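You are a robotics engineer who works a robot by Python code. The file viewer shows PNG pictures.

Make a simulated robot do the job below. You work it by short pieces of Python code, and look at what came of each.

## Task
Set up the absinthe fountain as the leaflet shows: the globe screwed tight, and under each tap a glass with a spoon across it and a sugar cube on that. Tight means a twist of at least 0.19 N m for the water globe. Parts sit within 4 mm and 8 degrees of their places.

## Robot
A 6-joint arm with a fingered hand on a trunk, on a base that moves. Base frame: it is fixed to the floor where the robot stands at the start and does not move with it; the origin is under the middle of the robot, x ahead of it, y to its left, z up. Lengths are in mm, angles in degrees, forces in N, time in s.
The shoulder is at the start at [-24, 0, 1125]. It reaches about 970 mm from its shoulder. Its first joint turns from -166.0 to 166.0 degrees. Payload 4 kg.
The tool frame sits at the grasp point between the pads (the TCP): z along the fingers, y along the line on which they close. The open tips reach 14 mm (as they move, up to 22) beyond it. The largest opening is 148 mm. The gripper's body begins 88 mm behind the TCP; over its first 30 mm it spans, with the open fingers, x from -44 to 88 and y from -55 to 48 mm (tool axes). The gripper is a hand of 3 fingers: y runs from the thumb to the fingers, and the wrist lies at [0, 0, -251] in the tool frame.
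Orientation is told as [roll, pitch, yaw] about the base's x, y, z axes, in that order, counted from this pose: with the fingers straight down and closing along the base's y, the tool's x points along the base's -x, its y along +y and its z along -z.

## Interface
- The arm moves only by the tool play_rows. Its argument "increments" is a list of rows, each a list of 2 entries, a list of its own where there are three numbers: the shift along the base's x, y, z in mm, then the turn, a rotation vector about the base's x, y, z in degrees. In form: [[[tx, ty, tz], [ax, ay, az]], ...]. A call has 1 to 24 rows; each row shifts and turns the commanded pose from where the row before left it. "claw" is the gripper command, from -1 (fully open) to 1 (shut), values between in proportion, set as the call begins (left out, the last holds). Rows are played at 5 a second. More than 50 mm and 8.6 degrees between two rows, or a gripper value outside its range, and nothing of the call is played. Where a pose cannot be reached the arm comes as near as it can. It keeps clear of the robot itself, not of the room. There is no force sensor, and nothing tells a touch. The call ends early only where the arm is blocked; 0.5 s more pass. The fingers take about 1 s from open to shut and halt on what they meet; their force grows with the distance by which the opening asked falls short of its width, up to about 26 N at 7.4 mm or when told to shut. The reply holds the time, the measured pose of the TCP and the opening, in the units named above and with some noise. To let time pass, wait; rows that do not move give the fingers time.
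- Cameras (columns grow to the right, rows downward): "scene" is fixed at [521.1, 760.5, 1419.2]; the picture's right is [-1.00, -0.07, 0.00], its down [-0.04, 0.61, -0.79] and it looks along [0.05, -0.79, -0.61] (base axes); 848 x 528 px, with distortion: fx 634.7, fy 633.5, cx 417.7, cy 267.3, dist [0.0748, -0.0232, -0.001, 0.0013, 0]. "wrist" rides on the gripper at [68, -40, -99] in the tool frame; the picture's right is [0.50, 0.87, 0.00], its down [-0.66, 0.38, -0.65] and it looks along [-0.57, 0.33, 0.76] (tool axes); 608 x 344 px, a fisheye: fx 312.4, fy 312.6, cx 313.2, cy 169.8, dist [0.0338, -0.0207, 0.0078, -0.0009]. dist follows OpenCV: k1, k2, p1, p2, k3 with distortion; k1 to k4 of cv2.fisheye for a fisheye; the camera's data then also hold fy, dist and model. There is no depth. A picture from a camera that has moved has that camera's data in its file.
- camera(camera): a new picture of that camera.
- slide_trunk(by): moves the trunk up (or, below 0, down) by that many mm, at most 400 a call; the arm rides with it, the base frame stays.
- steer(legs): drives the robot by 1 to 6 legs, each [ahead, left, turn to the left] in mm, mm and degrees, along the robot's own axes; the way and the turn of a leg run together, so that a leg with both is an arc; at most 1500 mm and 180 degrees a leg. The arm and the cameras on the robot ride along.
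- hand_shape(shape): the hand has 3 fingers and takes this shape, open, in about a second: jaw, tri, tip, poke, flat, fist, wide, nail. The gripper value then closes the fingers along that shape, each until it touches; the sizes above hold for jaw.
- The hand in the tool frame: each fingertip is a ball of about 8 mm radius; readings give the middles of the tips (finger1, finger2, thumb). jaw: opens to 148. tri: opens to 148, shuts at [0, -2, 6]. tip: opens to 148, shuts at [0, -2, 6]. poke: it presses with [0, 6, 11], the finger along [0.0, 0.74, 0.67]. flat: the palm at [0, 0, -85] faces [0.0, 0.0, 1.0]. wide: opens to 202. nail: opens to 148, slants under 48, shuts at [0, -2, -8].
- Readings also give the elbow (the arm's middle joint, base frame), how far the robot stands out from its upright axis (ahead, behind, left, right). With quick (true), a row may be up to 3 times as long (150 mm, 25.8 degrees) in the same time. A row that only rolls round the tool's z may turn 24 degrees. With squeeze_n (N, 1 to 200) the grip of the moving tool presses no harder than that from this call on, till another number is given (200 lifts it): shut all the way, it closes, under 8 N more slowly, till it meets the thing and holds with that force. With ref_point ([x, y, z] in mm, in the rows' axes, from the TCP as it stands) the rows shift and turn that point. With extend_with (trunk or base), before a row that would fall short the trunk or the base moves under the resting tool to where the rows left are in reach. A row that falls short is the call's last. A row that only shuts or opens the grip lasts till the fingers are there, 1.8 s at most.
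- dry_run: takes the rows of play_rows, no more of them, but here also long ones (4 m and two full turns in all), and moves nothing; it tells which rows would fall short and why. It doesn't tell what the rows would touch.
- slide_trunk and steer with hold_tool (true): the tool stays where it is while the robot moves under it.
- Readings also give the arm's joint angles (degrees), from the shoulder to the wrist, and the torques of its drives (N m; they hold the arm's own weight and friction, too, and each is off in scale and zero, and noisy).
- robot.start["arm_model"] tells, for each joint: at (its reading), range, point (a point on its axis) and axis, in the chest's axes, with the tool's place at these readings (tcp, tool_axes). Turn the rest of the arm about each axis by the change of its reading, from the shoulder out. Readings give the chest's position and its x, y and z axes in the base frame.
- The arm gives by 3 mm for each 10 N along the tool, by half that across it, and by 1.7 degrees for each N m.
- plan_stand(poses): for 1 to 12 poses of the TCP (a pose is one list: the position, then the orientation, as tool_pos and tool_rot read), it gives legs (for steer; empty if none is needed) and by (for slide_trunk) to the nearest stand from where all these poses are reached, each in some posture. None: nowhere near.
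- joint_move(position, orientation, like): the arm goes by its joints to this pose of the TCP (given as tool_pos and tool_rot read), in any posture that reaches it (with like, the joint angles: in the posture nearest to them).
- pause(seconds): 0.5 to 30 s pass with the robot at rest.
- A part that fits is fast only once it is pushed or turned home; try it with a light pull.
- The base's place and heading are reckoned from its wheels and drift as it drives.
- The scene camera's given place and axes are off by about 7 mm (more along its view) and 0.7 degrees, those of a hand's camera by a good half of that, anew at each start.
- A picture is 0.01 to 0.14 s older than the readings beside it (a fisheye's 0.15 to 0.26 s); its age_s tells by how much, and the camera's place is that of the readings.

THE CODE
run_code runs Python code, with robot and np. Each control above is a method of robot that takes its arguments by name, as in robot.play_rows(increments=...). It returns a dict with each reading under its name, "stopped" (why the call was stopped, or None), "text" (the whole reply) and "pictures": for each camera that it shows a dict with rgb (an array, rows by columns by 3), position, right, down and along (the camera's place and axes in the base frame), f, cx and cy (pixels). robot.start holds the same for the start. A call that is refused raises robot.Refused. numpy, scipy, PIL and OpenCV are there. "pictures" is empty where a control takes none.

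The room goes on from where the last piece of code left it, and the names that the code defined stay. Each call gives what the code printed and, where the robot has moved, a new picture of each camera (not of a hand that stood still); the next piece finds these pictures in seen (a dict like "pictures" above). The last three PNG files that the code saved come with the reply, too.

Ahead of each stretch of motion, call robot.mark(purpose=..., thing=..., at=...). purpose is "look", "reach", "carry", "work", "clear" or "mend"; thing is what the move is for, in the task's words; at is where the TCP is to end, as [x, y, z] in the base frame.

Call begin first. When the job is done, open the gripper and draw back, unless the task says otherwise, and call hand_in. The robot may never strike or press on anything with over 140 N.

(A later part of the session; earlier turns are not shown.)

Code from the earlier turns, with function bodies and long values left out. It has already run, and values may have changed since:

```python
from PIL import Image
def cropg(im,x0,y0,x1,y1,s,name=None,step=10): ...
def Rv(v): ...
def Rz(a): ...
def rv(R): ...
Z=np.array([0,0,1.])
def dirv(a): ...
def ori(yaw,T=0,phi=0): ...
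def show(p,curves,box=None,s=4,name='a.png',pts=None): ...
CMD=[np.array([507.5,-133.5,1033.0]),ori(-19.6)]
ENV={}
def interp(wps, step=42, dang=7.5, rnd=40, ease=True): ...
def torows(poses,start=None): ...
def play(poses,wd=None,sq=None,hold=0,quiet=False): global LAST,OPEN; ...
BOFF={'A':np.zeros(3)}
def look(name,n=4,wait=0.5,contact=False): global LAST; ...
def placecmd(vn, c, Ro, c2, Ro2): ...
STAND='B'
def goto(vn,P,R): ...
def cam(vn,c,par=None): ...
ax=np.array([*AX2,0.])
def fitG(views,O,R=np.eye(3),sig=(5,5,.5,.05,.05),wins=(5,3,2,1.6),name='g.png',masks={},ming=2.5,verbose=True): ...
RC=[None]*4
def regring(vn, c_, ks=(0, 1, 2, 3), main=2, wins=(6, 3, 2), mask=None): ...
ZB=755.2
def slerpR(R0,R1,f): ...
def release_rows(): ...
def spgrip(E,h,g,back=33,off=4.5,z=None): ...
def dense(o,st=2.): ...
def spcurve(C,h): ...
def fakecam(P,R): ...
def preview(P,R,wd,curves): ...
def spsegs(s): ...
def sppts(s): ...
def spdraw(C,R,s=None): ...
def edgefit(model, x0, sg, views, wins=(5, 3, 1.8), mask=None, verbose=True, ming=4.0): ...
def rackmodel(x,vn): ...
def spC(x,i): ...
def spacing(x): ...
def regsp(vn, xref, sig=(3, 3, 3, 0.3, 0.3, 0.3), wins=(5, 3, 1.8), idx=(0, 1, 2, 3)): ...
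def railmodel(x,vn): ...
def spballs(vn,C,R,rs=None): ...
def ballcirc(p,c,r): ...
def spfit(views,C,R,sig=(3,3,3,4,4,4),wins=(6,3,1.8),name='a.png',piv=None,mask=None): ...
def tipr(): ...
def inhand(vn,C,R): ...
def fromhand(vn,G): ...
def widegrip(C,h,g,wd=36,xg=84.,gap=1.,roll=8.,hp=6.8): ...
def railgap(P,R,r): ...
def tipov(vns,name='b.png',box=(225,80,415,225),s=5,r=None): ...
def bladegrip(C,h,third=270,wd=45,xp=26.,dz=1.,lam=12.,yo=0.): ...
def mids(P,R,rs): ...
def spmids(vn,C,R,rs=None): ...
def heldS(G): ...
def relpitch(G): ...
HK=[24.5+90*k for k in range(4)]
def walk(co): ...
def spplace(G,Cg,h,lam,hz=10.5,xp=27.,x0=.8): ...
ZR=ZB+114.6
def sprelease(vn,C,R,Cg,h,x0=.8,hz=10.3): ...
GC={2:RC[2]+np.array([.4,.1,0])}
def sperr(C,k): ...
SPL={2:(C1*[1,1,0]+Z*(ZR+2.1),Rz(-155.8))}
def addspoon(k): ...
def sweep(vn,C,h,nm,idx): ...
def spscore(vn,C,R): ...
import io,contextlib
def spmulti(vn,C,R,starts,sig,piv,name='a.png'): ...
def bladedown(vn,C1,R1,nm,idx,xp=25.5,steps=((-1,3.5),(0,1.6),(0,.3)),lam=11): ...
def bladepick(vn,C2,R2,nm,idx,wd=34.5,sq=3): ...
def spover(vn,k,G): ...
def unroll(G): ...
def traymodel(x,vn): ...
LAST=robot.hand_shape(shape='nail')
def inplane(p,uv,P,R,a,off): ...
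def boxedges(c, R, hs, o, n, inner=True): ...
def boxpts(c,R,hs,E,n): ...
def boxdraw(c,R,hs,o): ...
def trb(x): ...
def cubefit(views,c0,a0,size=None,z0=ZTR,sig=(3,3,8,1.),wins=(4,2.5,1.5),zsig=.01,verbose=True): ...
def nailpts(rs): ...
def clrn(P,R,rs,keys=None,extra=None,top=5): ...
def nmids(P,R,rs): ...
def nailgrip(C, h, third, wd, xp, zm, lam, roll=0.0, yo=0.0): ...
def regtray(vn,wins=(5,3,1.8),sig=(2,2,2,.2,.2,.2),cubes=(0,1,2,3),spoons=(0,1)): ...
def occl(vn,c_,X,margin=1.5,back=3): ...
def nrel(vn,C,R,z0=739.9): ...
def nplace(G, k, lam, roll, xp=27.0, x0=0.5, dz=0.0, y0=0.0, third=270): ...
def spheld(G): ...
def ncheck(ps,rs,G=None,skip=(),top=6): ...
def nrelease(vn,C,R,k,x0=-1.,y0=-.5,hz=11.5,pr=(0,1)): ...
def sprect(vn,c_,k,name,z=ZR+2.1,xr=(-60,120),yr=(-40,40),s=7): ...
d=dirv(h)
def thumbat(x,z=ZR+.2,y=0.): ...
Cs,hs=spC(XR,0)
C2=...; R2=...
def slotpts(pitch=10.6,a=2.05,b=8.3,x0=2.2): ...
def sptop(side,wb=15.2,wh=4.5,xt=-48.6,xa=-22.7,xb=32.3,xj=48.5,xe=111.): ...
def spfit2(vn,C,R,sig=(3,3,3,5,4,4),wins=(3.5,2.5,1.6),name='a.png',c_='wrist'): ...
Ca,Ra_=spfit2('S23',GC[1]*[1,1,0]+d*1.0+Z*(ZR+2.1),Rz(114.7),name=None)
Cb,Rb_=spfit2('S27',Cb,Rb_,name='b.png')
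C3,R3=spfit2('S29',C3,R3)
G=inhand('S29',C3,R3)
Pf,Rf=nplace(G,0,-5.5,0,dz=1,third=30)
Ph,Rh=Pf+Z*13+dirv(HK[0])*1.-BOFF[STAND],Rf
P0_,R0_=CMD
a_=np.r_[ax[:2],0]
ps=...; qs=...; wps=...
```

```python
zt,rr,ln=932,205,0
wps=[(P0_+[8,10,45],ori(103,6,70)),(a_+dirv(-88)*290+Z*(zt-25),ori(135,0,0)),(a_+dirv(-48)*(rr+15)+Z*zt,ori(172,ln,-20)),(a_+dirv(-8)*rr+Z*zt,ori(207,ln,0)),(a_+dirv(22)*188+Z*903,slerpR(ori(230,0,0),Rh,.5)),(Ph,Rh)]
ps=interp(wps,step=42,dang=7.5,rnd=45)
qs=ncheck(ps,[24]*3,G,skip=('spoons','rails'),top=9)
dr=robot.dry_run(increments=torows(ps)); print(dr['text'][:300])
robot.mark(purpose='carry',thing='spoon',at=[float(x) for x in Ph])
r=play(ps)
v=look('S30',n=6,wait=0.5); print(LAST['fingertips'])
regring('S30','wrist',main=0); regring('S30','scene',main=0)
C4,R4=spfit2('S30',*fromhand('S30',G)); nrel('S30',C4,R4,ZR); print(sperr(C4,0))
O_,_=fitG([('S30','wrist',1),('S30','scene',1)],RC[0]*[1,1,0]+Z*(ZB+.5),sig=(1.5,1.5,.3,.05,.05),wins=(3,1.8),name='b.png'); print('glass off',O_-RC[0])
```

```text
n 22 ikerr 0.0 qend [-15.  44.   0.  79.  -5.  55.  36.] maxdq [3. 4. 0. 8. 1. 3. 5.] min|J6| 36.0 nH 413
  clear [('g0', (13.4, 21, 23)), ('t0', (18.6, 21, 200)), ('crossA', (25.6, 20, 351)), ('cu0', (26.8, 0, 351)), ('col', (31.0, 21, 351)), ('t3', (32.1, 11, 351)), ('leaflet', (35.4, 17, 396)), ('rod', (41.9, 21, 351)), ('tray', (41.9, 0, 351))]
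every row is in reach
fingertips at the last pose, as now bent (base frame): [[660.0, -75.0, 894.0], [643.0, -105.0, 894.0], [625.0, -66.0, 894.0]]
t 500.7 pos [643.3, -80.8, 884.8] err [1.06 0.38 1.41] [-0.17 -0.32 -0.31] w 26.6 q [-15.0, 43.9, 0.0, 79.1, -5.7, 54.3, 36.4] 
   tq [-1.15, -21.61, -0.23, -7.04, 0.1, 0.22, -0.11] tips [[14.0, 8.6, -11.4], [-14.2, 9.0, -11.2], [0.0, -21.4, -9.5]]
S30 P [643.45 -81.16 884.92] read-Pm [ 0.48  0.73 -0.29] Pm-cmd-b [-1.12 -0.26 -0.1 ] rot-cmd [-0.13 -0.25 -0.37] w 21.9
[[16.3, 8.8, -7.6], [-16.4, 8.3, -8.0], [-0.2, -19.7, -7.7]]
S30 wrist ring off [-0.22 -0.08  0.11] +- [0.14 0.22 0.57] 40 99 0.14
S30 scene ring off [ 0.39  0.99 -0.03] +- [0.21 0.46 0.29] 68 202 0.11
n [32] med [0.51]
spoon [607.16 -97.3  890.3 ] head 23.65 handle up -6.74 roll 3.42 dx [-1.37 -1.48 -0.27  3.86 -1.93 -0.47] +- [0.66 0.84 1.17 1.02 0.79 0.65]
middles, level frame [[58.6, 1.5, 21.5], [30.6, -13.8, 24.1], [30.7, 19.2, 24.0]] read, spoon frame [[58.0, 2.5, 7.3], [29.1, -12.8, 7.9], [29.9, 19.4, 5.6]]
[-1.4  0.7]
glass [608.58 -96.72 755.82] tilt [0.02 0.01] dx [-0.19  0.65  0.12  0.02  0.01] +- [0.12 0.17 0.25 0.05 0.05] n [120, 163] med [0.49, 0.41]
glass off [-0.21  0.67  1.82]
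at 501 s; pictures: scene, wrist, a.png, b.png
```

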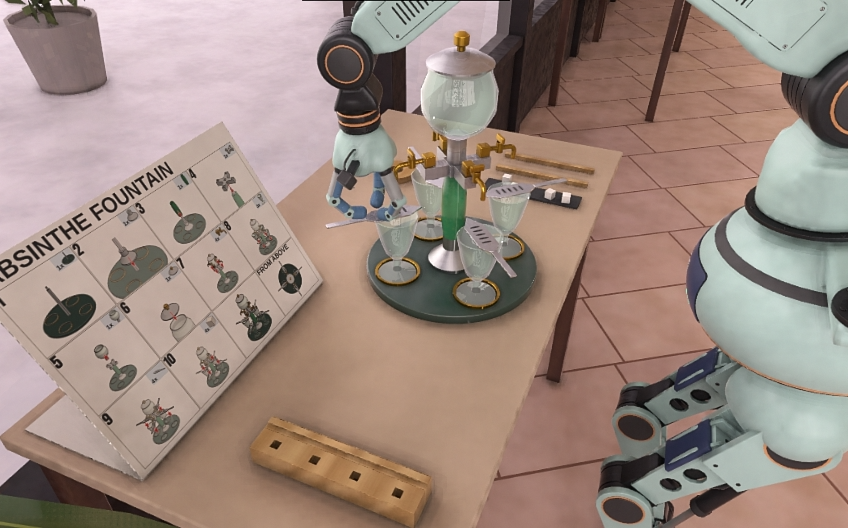

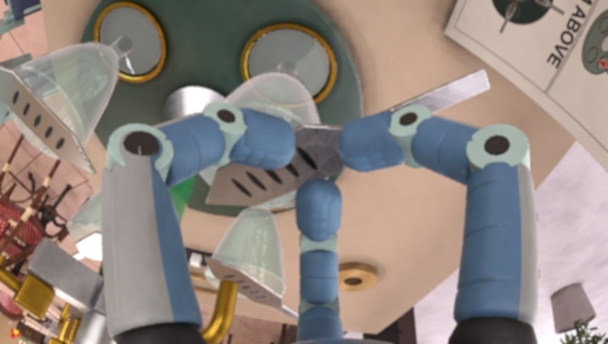

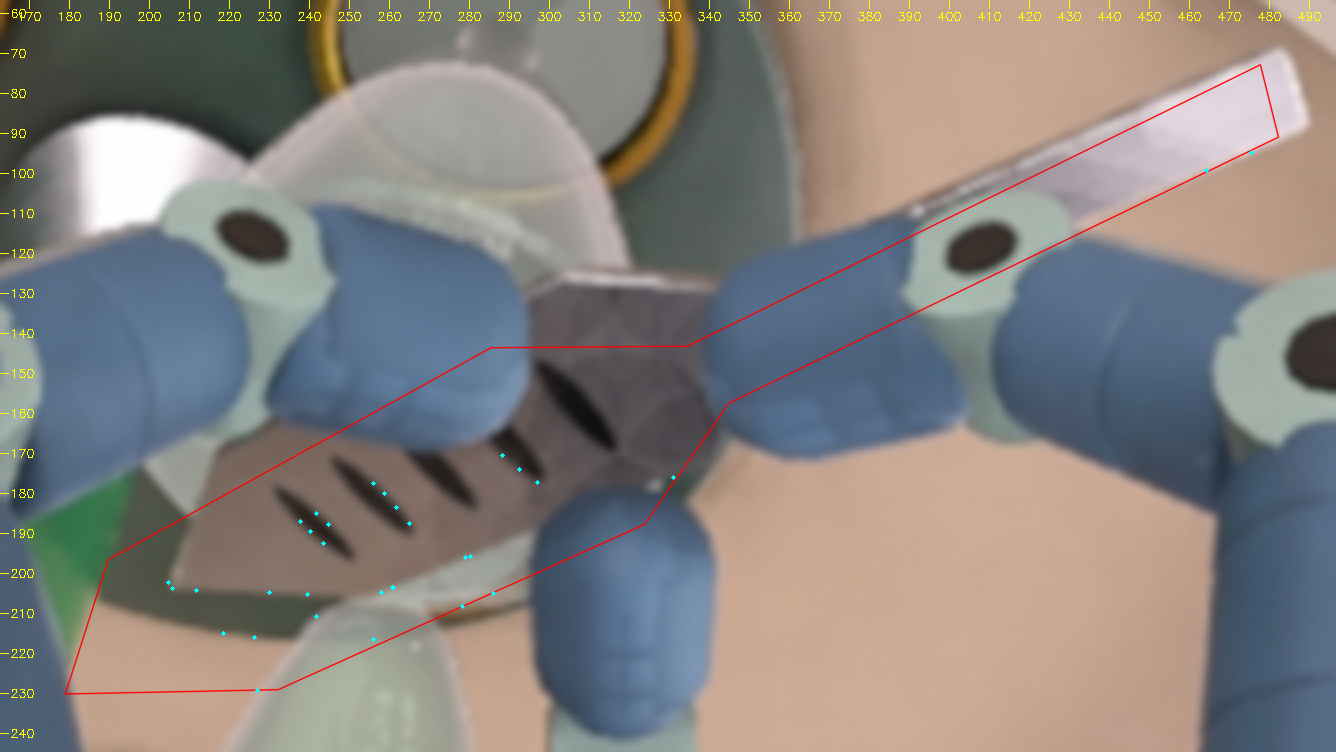

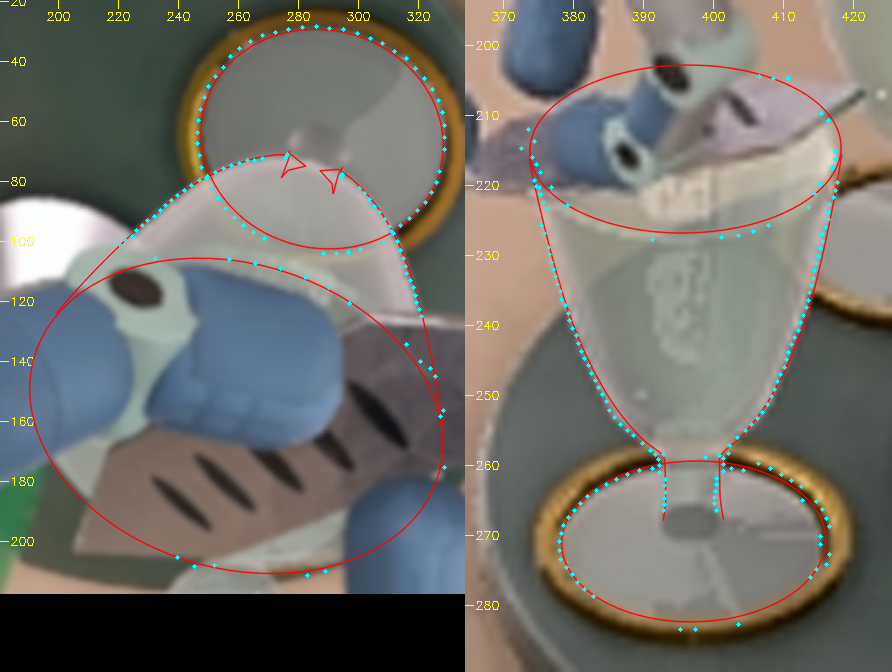

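```python
GC[0]=RC[0]+np.array([-.15,.45,0])
v=look('S31',n=8,wait=0.5); print(LAST['fingertips'])
regring('S31','wrist',main=0); regring('S31','scene',main=0)
a=sprect('S31','wrist',0,None,xr=(-60,140),s=6); b=sprect('S31','scene',0,None,xr=(-60,140),s=6); Image.fromarray(np.vstack([a,b])).save('b.png')
Image.fromarray(cropg(cam('S31','scene')['rgb'],315,170,435,250,10)).save('c.png')
C5,R5=spmulti('S31',GC[0]*[1,1,0]+Z*(ZR+2.1),Rz(HK[0]),[(a,b,0,0,0,c) for a in (0,4,8) for b in (-6,-3,0,3) for c in (-6,0,6)],(4,4,2,3,3,5),np.array([27.,0,0]),name=None)
C5,R5=spfit2('S31',C5,R5,name=None); C5,R5=spfit2('S31',C5,R5); print(sperr(C5,0),C5[2]-ZR); nrel('S31',C5,R5,ZR)
```

```text
S31 P [643.49 -81.16 884.92] read-Pm [ 0.43  0.73 -0.29] Pm-cmd-b [-1.07 -0.26 -0.1 ] rot-cmd [-0.13 -0.25 -0.38] w 22.3
[[16.3, 8.8, -7.6], [-16.4, 8.3, -8.0], [0.4, -19.9, -9.1]]
S31 wrist ring off [-0.17 -0.17  0.08] +- [0.14 0.22 0.59] 43 98 0.15
S31 scene ring off [ 0.39  0.99 -0.03] +- [0.22 0.46 0.29] 68 201 0.11
score (np.int64(44), np.int64(54))
n [48] med [0.15]
spoon [ 612.54 -101.01  873.14] head 26.88 handle up 2.45 roll 1.53 dx [-0.05  0.12  0.16  0.29 -0.11  0.09] +- [0.15 0.25 0.28 0.54 0.32 0.2 ]
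n [80] med [0.34]
spoon [ 613.3  -101.86  872.14] head 25.34 handle up 0.39 roll -0.75 dx [ 0.23 -1.68 -1.69 -2.31  2.04 -1.55] +- [0.11 0.14 0.14 0.95 0.24 0.21]
n [80] med [0.31]
spoon [ 613.28 -101.82  872.04] head 25.31 handle up 0.41 roll -1.5 dx [ 0.01  0.03 -0.09 -0.75 -0.01 -0.03] +- [0.11 0.14 0.14 0.94 0.25 0.21]
[ 2.2 -6.4] 2.23827497401021
middles, level frame [[55.0, 6.4, 21.4], [26.7, -8.1, 24.1], [27.6, 25.0, 24.0]] read, spoon frame [[55.1, 6.4, 18.6], [26.0, -8.1, 21.5], [28.2, 24.6, 23.3]]
at 502 s; pictures: scene, wrist, b.png, c.png, a.png
```

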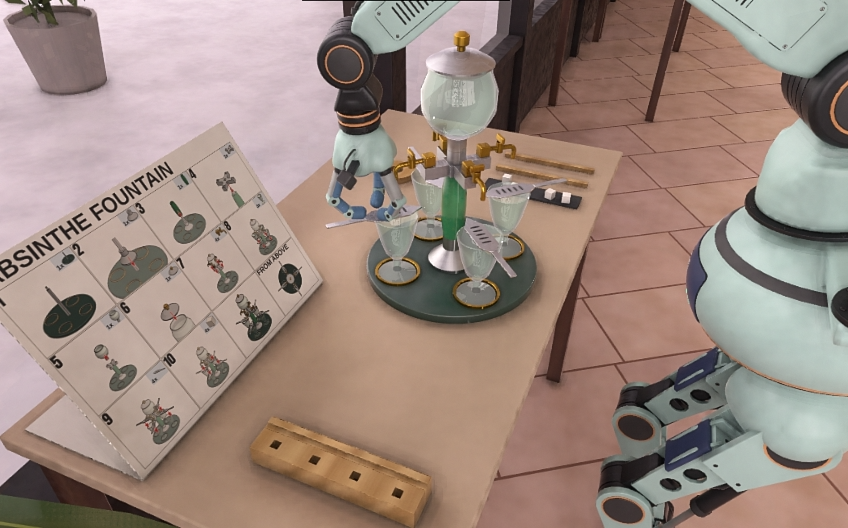

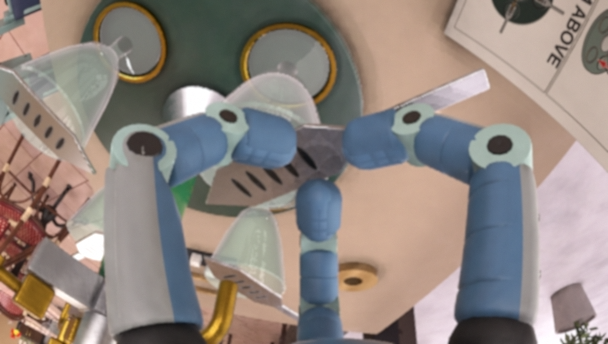

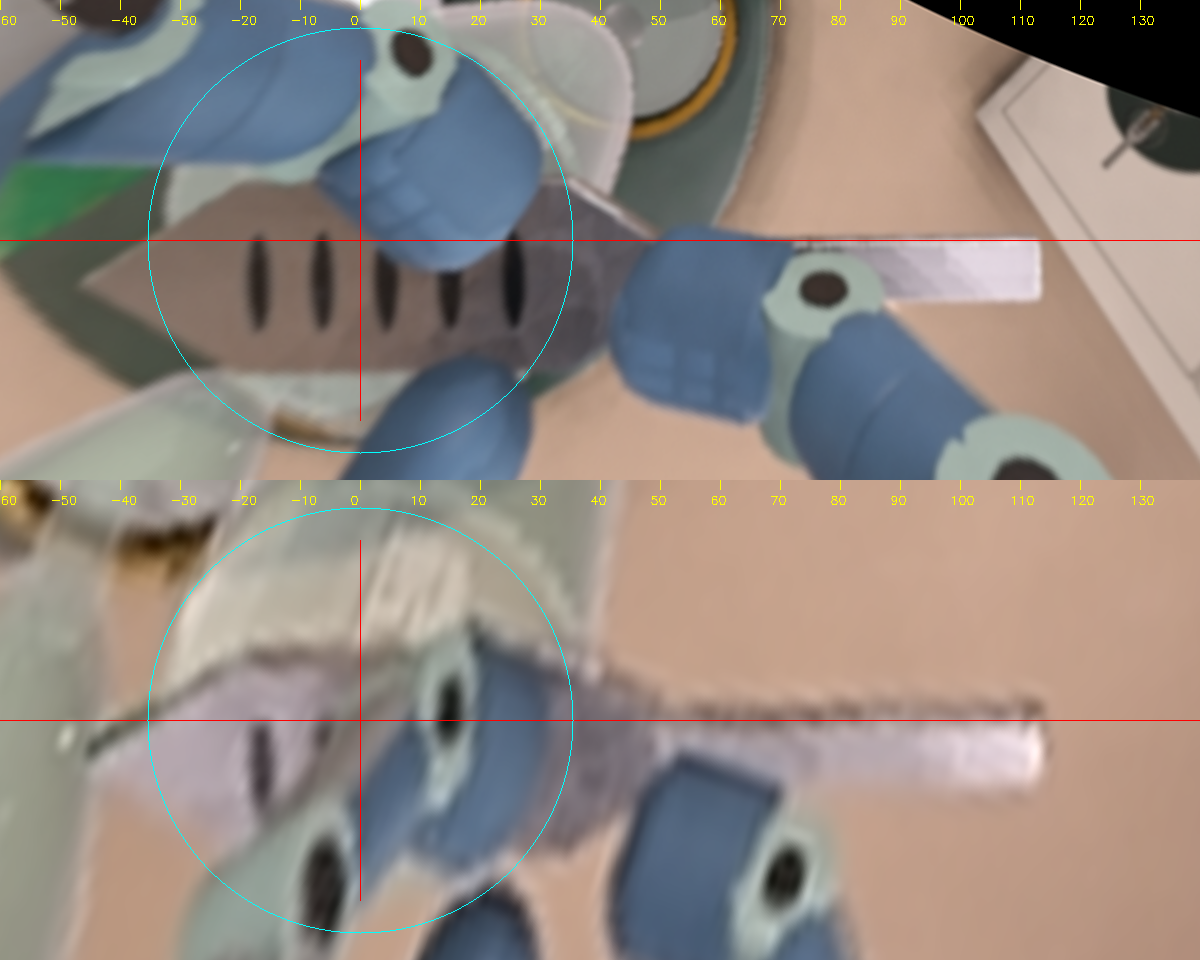

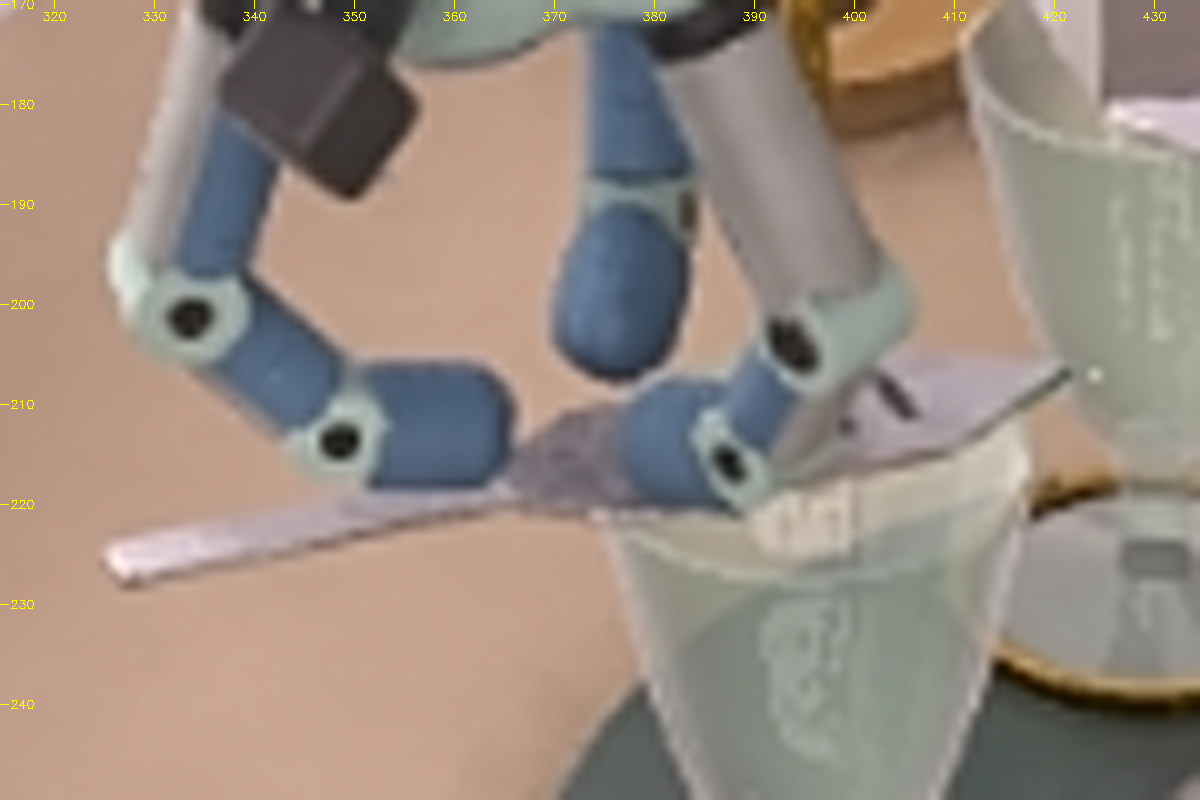

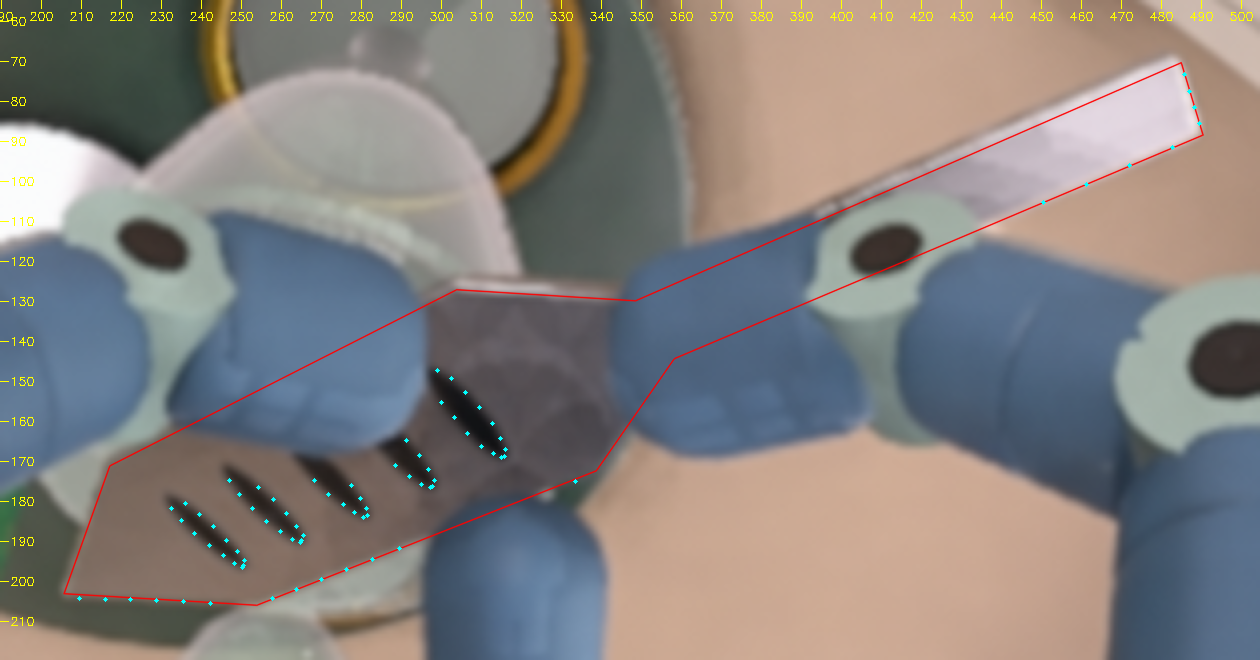

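```python
def fork(C,h,sep,x2,tips,z=ZR+.5):
    # vertical hand: finger2 at (x2,-sep/2), finger1 at (.,+sep/2) in the spoon's frame
    f1,f2=np.array(tips[0]),np.array(tips[1]); R=ori(h-150); v_=(R@(f1-f2))@Rz(h); L=np.hypot(*v_[:2])
    R=Rz(np.degrees(np.arcsin(sep/L)-np.arctan2(v_[1],v_[0])))@R
    return C*[1,1,0]+dirv(h)*x2-dirv(h+90)*sep/2+Z*z-R@(f2*[1,1,0]+[0,0,-8.2]),R
h5=np.degrees(np.arctan2(R5[1,0],R5[0,0])); TP=[[26.6,15.5,-8.3],[-27,16,-8.3]]
Pa,Ra_=fork(C5,h5,34.5,59,TP); print(Pa)
SPL[0]=(C5,R5); addspoon(0); ENV.pop('spoons')
P0_,R0_=CMD; Pc,Rc=goto('S31',Pa,Ra_)
ps=interp([(Pc*[1,1,0]+Z*(P0_[2]+1),Rc),(Pc,Rc)],step=14,dang=4,rnd=6)
ncheck(ps,[31]*3); print(np.array([p_[0] for p_ in ps]).round(1)); print(((nmids(Pa,Ra_,[31]*3)-C5)@R5).round(1))
```

```text
[670.99 -60.95 862.1 ]
n 7 ikerr 0.2 qend [-16.  47.   0.  77.  -3.  49.  23.] maxdq [0. 1. 0. 1. 1. 1. 3.] min|J6| 49.0 nH 324
  clear [('sb0', (2.2, 5, 23)), ('sh0', (3.3, 5, 11)), ('g0', (13.7, 0, 23)), ('t0', (20.2, 0, 196)), ('lid', (36.1, 6, 330)), ('globe', (39.8, 6, 330))]
[[646.2 -78.6 883.5]
 [653.3 -73.8 883.8]
 [660.5 -69.1 884. ]
 [667.6 -64.4 884.2]
 [670.7 -62.3 877.7]
 [670.7 -62.3 865.8]
 [670.7 -62.3 860.5]]
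[[100.2  17.5  -2.2]
 [ 58.8 -16.7  -2.8]
 [ 49.9  36.2  -1.3]]
at 502 s; pictures: none, as the robot has not moved
```

```python
robot.mark(purpose='mend',thing='spoon',at=[float(x) for x in Pc])
r=play(ps,wd=45)
v=look('S32',n=8,wait=0.5); print(LAST['fingertips'])
regring('S32','wrist',main=0); regring('S32','scene',main=0)
C6,R6=spfit2('S32',C5,R5,sig=(2,2,1,1,1,2)); print(sperr(C6,0),C6[2]-ZR); nrel('S32',C6,R6,ZR)
a=sprect('S32','wrist',0,None,xr=(-60,140),s=6); b=sprect('S32','scene',0,None,xr=(-60,140),s=6); Image.fromarray(np.vstack([a,b])).save('b.png')
```

```text
t 503.6 pos [672.7, -62.2, 861.2] err [2.   0.1  0.71] [-0.18 -0.3  -0.35] w 47.1 q [-15.9, 47.1, 0.0, 77.1, -3.0, 48.4, 23.2] 
   tq [-1.15, -22.54, -0.41, -7.51, 0.01, 0.17, -0.04] tips [[25.3, 15.6, -8.2], [-25.8, 14.7, -8.5], [0.5, -31.3, -8.1]]
S32 P [672.64 -62.35 861.6 ] read-Pm [ 0.39  0.46 -0.09] Pm-cmd-b [-0.09 -0.36 -0.7 ] rot-cmd [-0.2  -0.36 -0.31] w 47.1
[[25.3, 15.6, -8.2], [-25.8, 14.7, -8.5], [0.5, -31.3, -8.1]]
S32 wrist ring off [ 0.14 -1.4   0.03] +- [0.18 0.25 0.59] 26 102 0.23
S32 scene ring off [ 0.39  1.03 -0.03] +- [0.22 0.46 0.29] 68 200 0.11
n [89] med [0.33]
spoon [ 613.91 -102.01  872.58] head 25.32 handle up -0.0 roll 0.24 dx [ 0.48 -0.45  0.39  1.74  0.41  0.02] +- [0.14 0.18 0.16 0.47 0.31 0.31]
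[ 2.7 -6.8] 2.7846547203630507
middles, level frame [[98.8, 16.1, -0.2], [59.2, -16.7, -0.1], [49.6, 35.2, -0.3]] read, spoon frame [[98.9, 15.2, -2.8], [59.0, -16.7, -2.3], [49.9, 35.5, -3.1]]
at 504 s; pictures: scene, wrist, a.png, b.png
```

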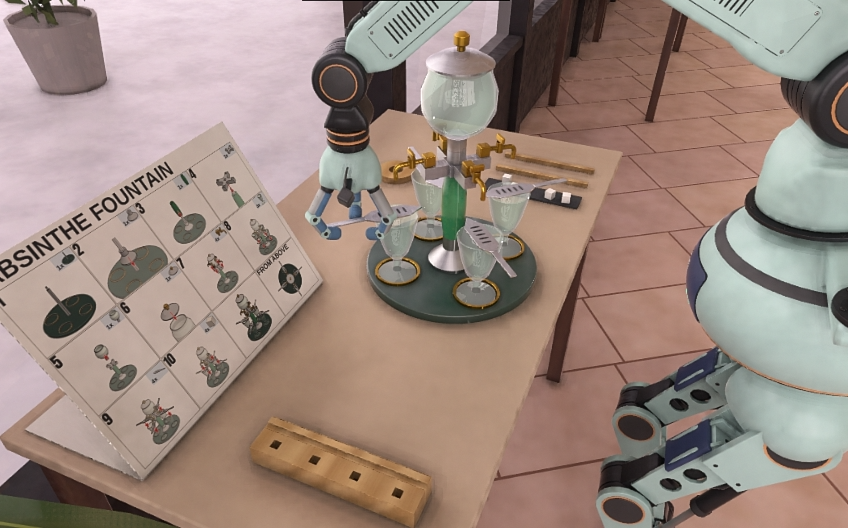

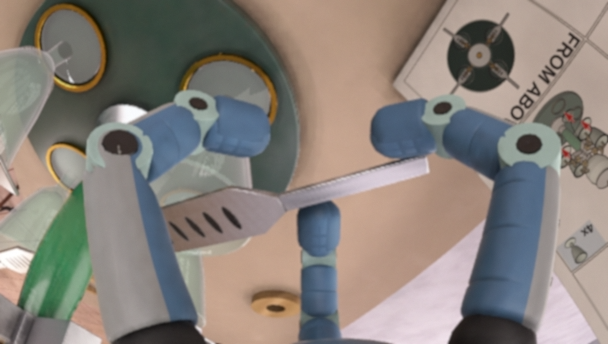

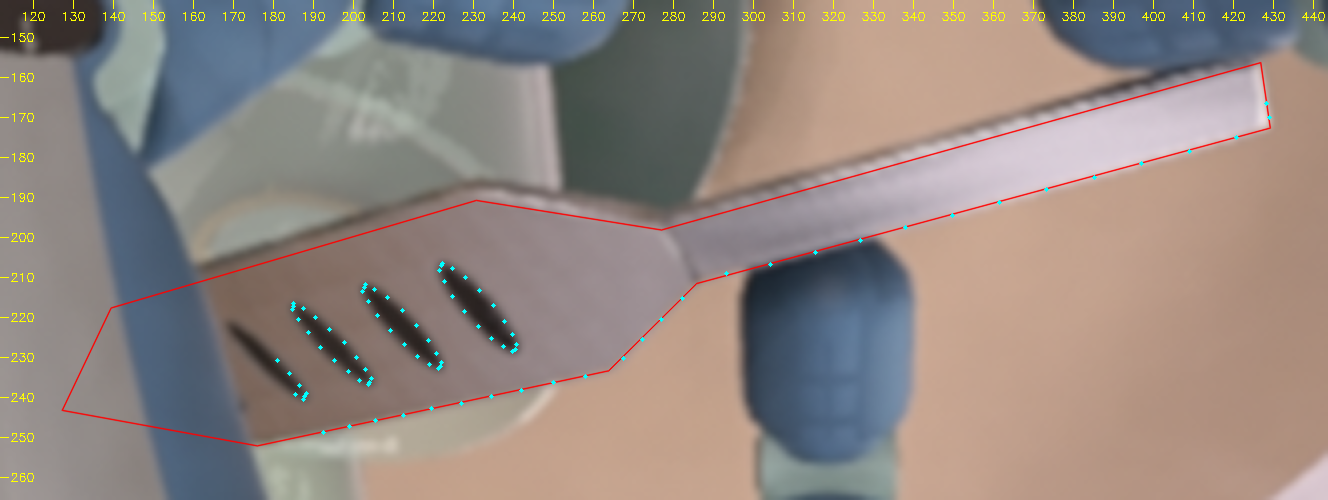

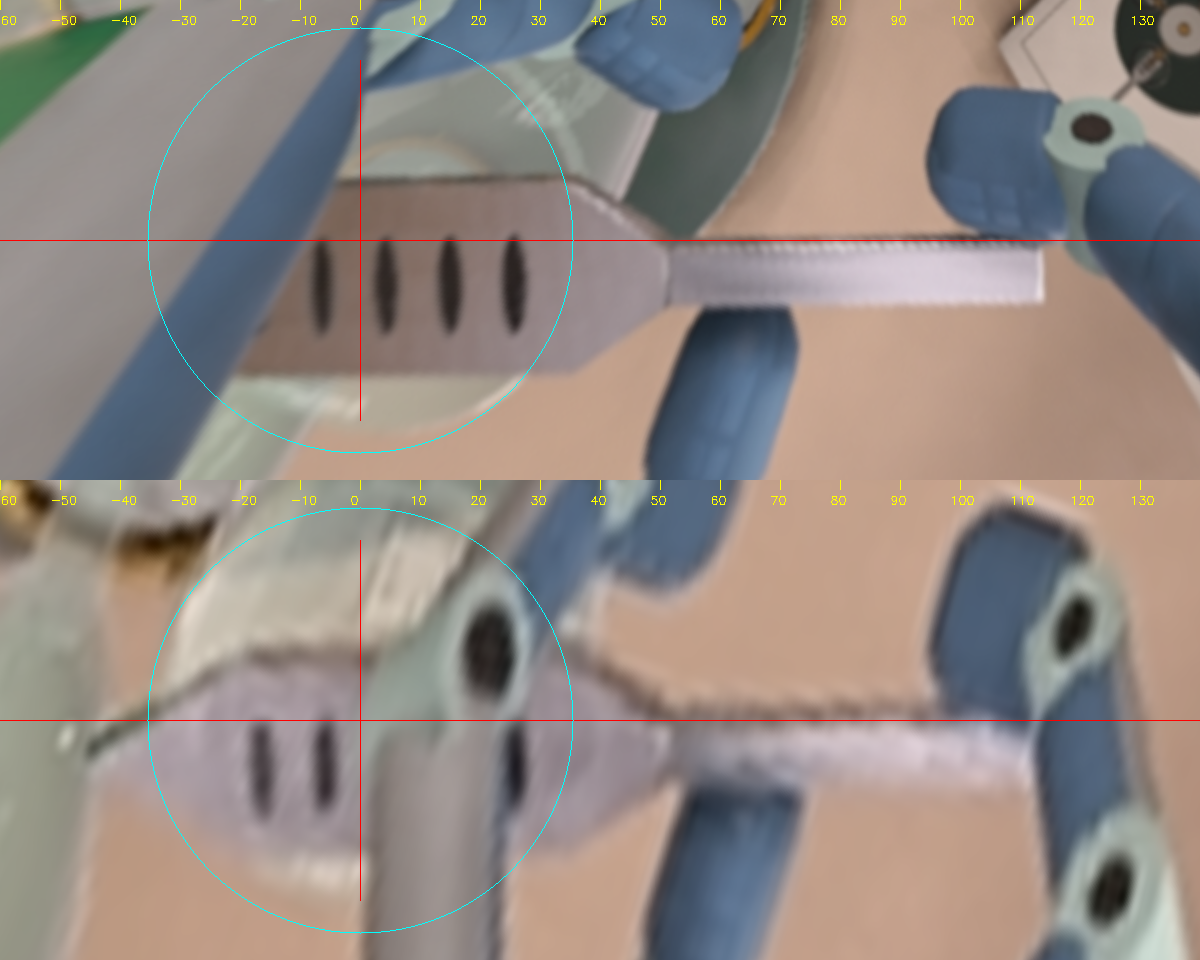

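```python
TP=[[25.5,15.3,-8.2],[-25.8,14.8,-8.3]]; h6=np.degrees(np.arctan2(R6[1,0],R6[0,0])); d=dirv(HK[0]); n_=dirv(HK[0]+90)
A1=goto('S32',*fork(C6+dirv(h6+90)*.4,h6,27.4,59,TP,z=ZR+.3))
Ct=GC[0]-d*1.0+n_*(.4-.8)
A2=goto('S32',*fork(Ct,HK[0],27.2,59,TP,z=ZR+.3))
P0_,R0_=CMD
ps=[(P0_+(A1[0]-P0_)*t,slerpR(R0_,A1[1],t)) for t in (.5,1)]+[(A1[0]+(A2[0]-A1[0])*t,slerpR(A1[1],A2[1],t)) for t in (.2,.4,.6,.8,.93,1)]
print(A1[0]-P0_,rv(A1[1]@R0_.T),A2[0]-A1[0],rv(A2[1]@A1[1].T))
robot.mark(purpose='mend',thing='spoon',at=[float(x) for x in A2[0]])
r=play(ps)
v=look('S33',n=8,wait=0.5); print(LAST['fingertips'])
regring('S33','wrist',main=0); regring('S33','scene',main=0)
C7,R7=spmulti('S33',GC[0]*[1,1,0]+Z*(ZR+2.1),Rz(HK[0]),[(a,b,0,0,0,c) for a in (-2,2) for b in (-4,0,3) for c in (-3,0,3)],(4,4,1,1,1,5),np.array([27.,0,0]),name=None)
C7,R7=spfit2('S33',C7,R7,sig=(2,2,1,1,1,2),name=None); C7,R7=spfit2('S33',C7,R7,sig=(2,2,1,1,1,2)); print(sperr(C7,0),C7[2]-ZR); nrel('S33',C7,R7,ZR)
a=sprect('S33','wrist',0,None,xr=(-60,140),s=6); b=sprect('S33','scene',0,None,xr=(-60,140),s=6); Image.fromarray(np.vstack([a,b])).save('b.png')
```

```text
[1.97 3.17 0.27] [ 0.17  0.1  -6.76] [-5.14  3.16  0.  ] [ 0.   -0.   -1.09]
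t 505.9 pos [670.8, -56.8, 863.0] err [ 3.27 -0.83  2.24] [-0.44 -0.44 -0.21] w 47.1 q [-16.4, 46.7, 0.0, 77.9, -3.2, 48.1, 31.6] 
   tq [-0.47, -22.61, -0.38, -7.11, 0.06, 0.06, -0.1] tips [[25.3, 15.6, -8.2], [-25.8, 14.7, -8.5], [0.5, -31.3, -8.1]]
S33 P [669.8  -56.33 862.49] read-Pm [ 0.99 -0.33  0.46] Pm-cmd-b [ 0.38 -0.8   0.18] rot-cmd [-0.45 -0.44 -0.2 ] w 47.1
[[25.3, 15.6, -8.2], [-25.8, 14.7, -8.5], [0.5, -31.3, -8.1]]
S33 wrist ring off [ 0.23 -1.52 -0.45] +- [0.17 0.26 0.54] 34 97 0.13
S33 scene ring off [ 0.4   1.02 -0.03] +- [0.22 0.46 0.29] 68 202 0.11
score (np.int64(65), np.int64(74))
n [71] med [0.14]
spoon [613.45 -99.45 872.72] head 27.36 handle up 0.56 roll -0.54 dx [ 0.29  0.33  0.37  0.14 -0.21  0.2 ] +- [0.57 0.66 0.73 0.53 0.43 0.41]
n [106] med [0.34]
spoon [ 613.31 -100.92  872.82] head 27.49 handle up 0.2 roll 0.28 dx [-0.8  -1.2  -0.03  0.82  0.36  0.13] +- [0.57 0.58 0.57 0.4  0.32 0.31]
n [105] med [0.33]
spoon [ 613.28 -101.46  872.54] head 27.31 handle up -0.07 roll 0.69 dx [-0.28 -0.53 -0.37  0.41  0.27 -0.18] +- [0.56 0.56 0.55 0.4  0.3  0.3 ]
[ 2.4 -6. ] 2.7443044667737695
middles, level frame [[100.1, 14.4, 0.2], [55.5, -11.2, 0.3], [54.8, 41.6, 0.1]] read, spoon frame [[100.1, 13.5, -2.3], [55.4, -11.2, -1.7], [55.3, 41.8, -3.0]]
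at 506 s; pictures: scene, wrist, a.png, b.png
```

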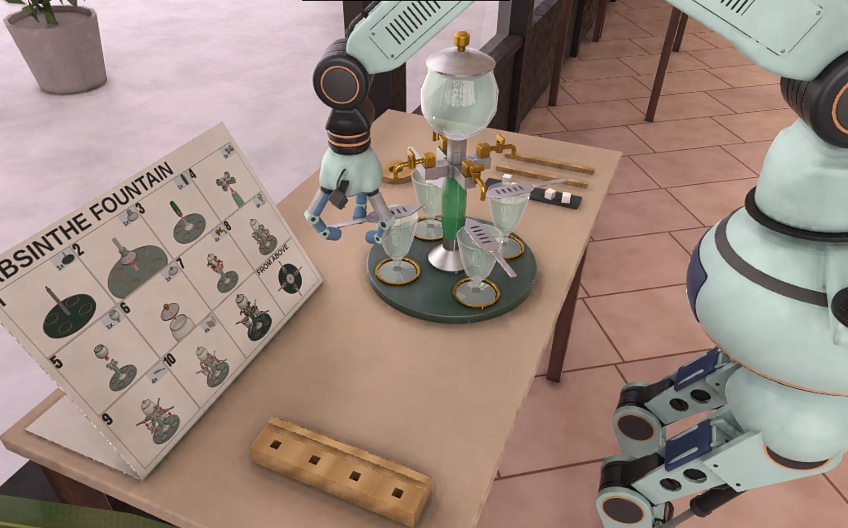

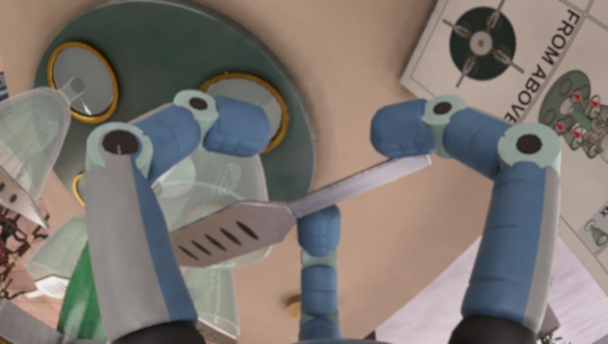

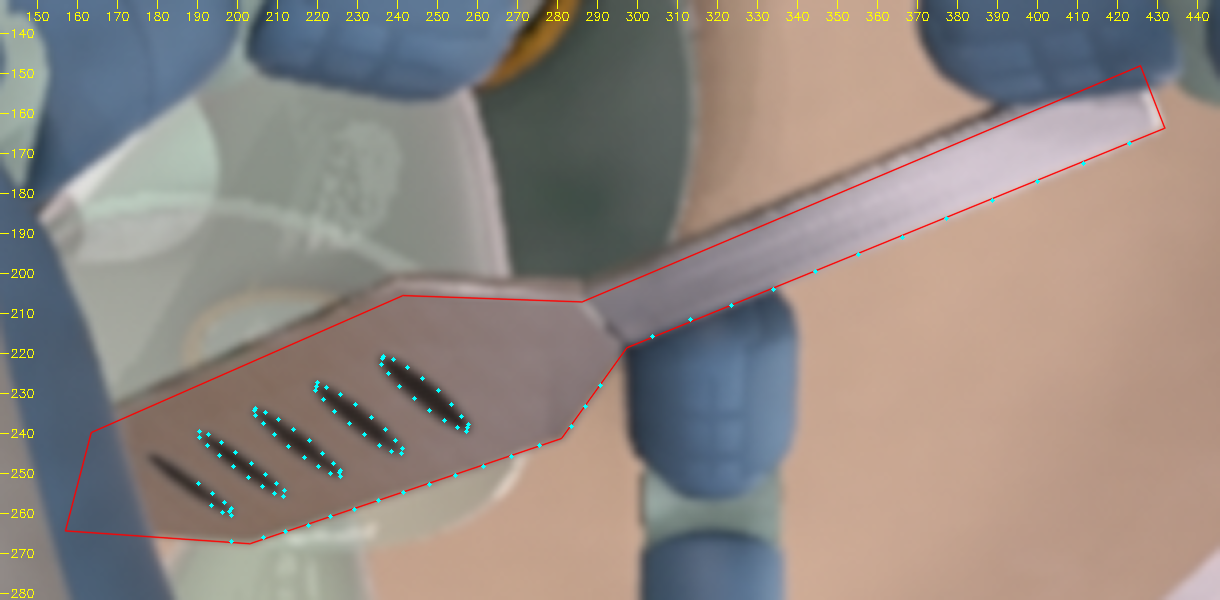

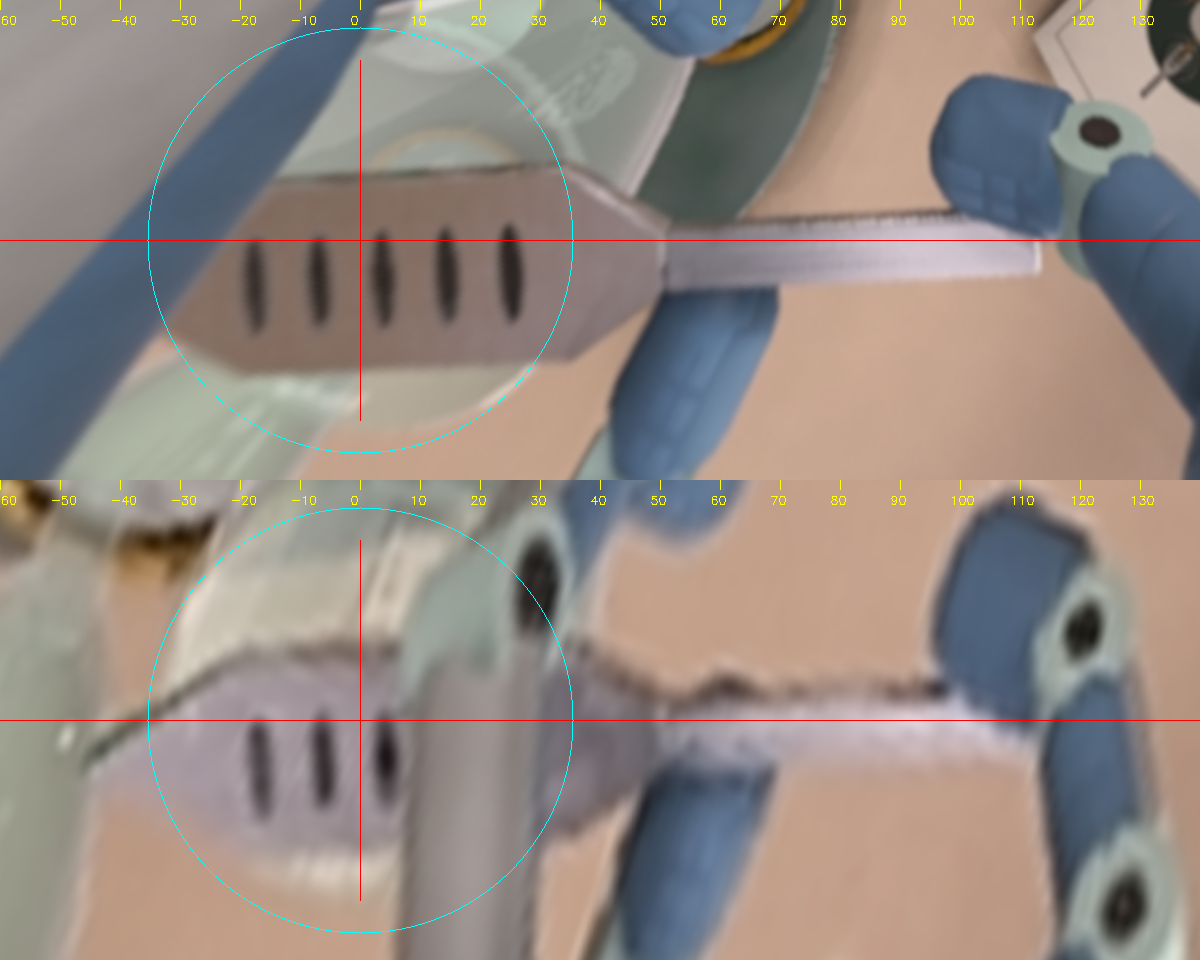

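```python
C7=C7*[1,1,0]+Z*(ZR+2.1)-d*.4; h7=27.3
Pt,Rt_=placecmd('S33',C7,Rz(h7),GC[0]*[1,1,0]-d*1.4+n_*.2+Z*(ZR+2.1),Rz(HK[0]-.4)); P0_,R0_=CMD
print(Pt-P0_,rv(Rt_@R0_.T))
robot.mark(purpose='mend',thing='spoon',at=[float(x) for x in Pt])
r=play([(P0_+(Pt-P0_)*t,slerpR(R0_,Rt_,min(1,t*1.15))) for t in (.15,.35,.55,.75,.9,1)])
v=look('S34',n=8,wait=0.5); print(LAST['fingertips'])
regring('S34','wrist',main=0); regring('S34','scene',main=0)
def spflat(vn,k,st,c_='wrist',name='a.png'):
    best=None
    for a,b,c in st:
        with contextlib.redirect_stdout(io.StringIO()) as f:
            C_,R_=spfit2(vn,GC[k]*[1,1,0]+dirv(HK[k])*a+dirv(HK[k]+90)*b+Z*(ZR+2.4),Rz(HK[k]+c),sig=(3,3,.5,.3,.3,3),name=None,c_=c_); C_,R_=spfit2(vn,C_,R_,sig=(3,3,.5,.3,.3,3),name=None,c_=c_)
        l=f.getvalue().splitlines()[-2]; sc=int(l.split('[')[1].split(']')[0])*(1-float(l.split('med [')[1].split(']')[0]))
        if best is None or sc>best[0]: best=(sc,C_,R_)
    C_,R_=spfit2(vn,best[1],best[2],sig=(3,3,.5,.3,.3,3),name=name,c_=c_); print('off',sperr(C_,k),'turn',((np.degrees(np.arctan2(R_[1,0],R_[0,0]))-HK[k]+180)%360-180).round(1),'z',(C_[2]-ZR).round(1)); return C_,R_
C8,R8=spflat('S34',0,[(a,b,c) for a in (-1.5,1) for b in (-3,0,2) for c in (-1,1.5)]); nrel('S34',C8,R8,ZR)
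a=sprect('S34','wrist',0,None,xr=(-60,140),s=6); b=sprect('S34','scene',0,None,xr=(-60,140),s=6); Image.fromarray(np.vstack([a,b])).save('b.png')
```

```text
[-3.2   1.08  0.  ] [-0.  -0.  -3.2]
t 507.7 pos [666.6, -55.7, 861.1] err [ 2.26 -0.81  0.34] [-0.45 -0.56 -0.21] w 47.2 q [-16.5, 46.3, 0.0, 78.7, -3.2, 47.7, 34.8] 
   tq [-0.73, -22.06, -0.18, -7.17, 0.07, 0.1, -0.19] tips [[25.3, 15.6, -8.2], [-25.8, 14.7, -8.5], [0.5, -31.3, -8.1]]
S34 P [666.39 -55.65 861.54] read-Pm [ 0.19  0.26 -0.19] Pm-cmd-b [ 0.07 -1.37 -1.18] rot-cmd [-0.46 -0.51 -0.15] w 47.2
[[25.3, 15.6, -8.2], [-25.8, 14.7, -8.5], [0.5, -31.3, -8.1]]
S34 wrist ring off [ 0.55 -1.28  0.26] +- [0.16 0.32 0.56] 35 77 0.14
S34 scene ring off [ 0.39  1.02 -0.03] +- [0.22 0.46 0.29] 68 203 0.12
n [104] med [0.35]
spoon [608.17 -97.86 871.7 ] head 24.07 handle up -0.07 roll 0.24 dx [-0.11 -0.11 -0.11  0.04  0.04 -0.04] +- [0.38 0.39 0.37 0.25 0.21 0.22]
off [-0.8 -0.6] turn -0.4 z 1.9
middles, level frame [[99.9, 15.1, 0.1], [55.4, -10.6, 0.1], [54.6, 42.2, -0.1]] read, spoon frame [[99.9, 14.2, -1.6], [55.2, -10.5, -1.2], [55.0, 42.5, -2.1]]
at 508 s; pictures: scene, wrist, a.png, b.png
```

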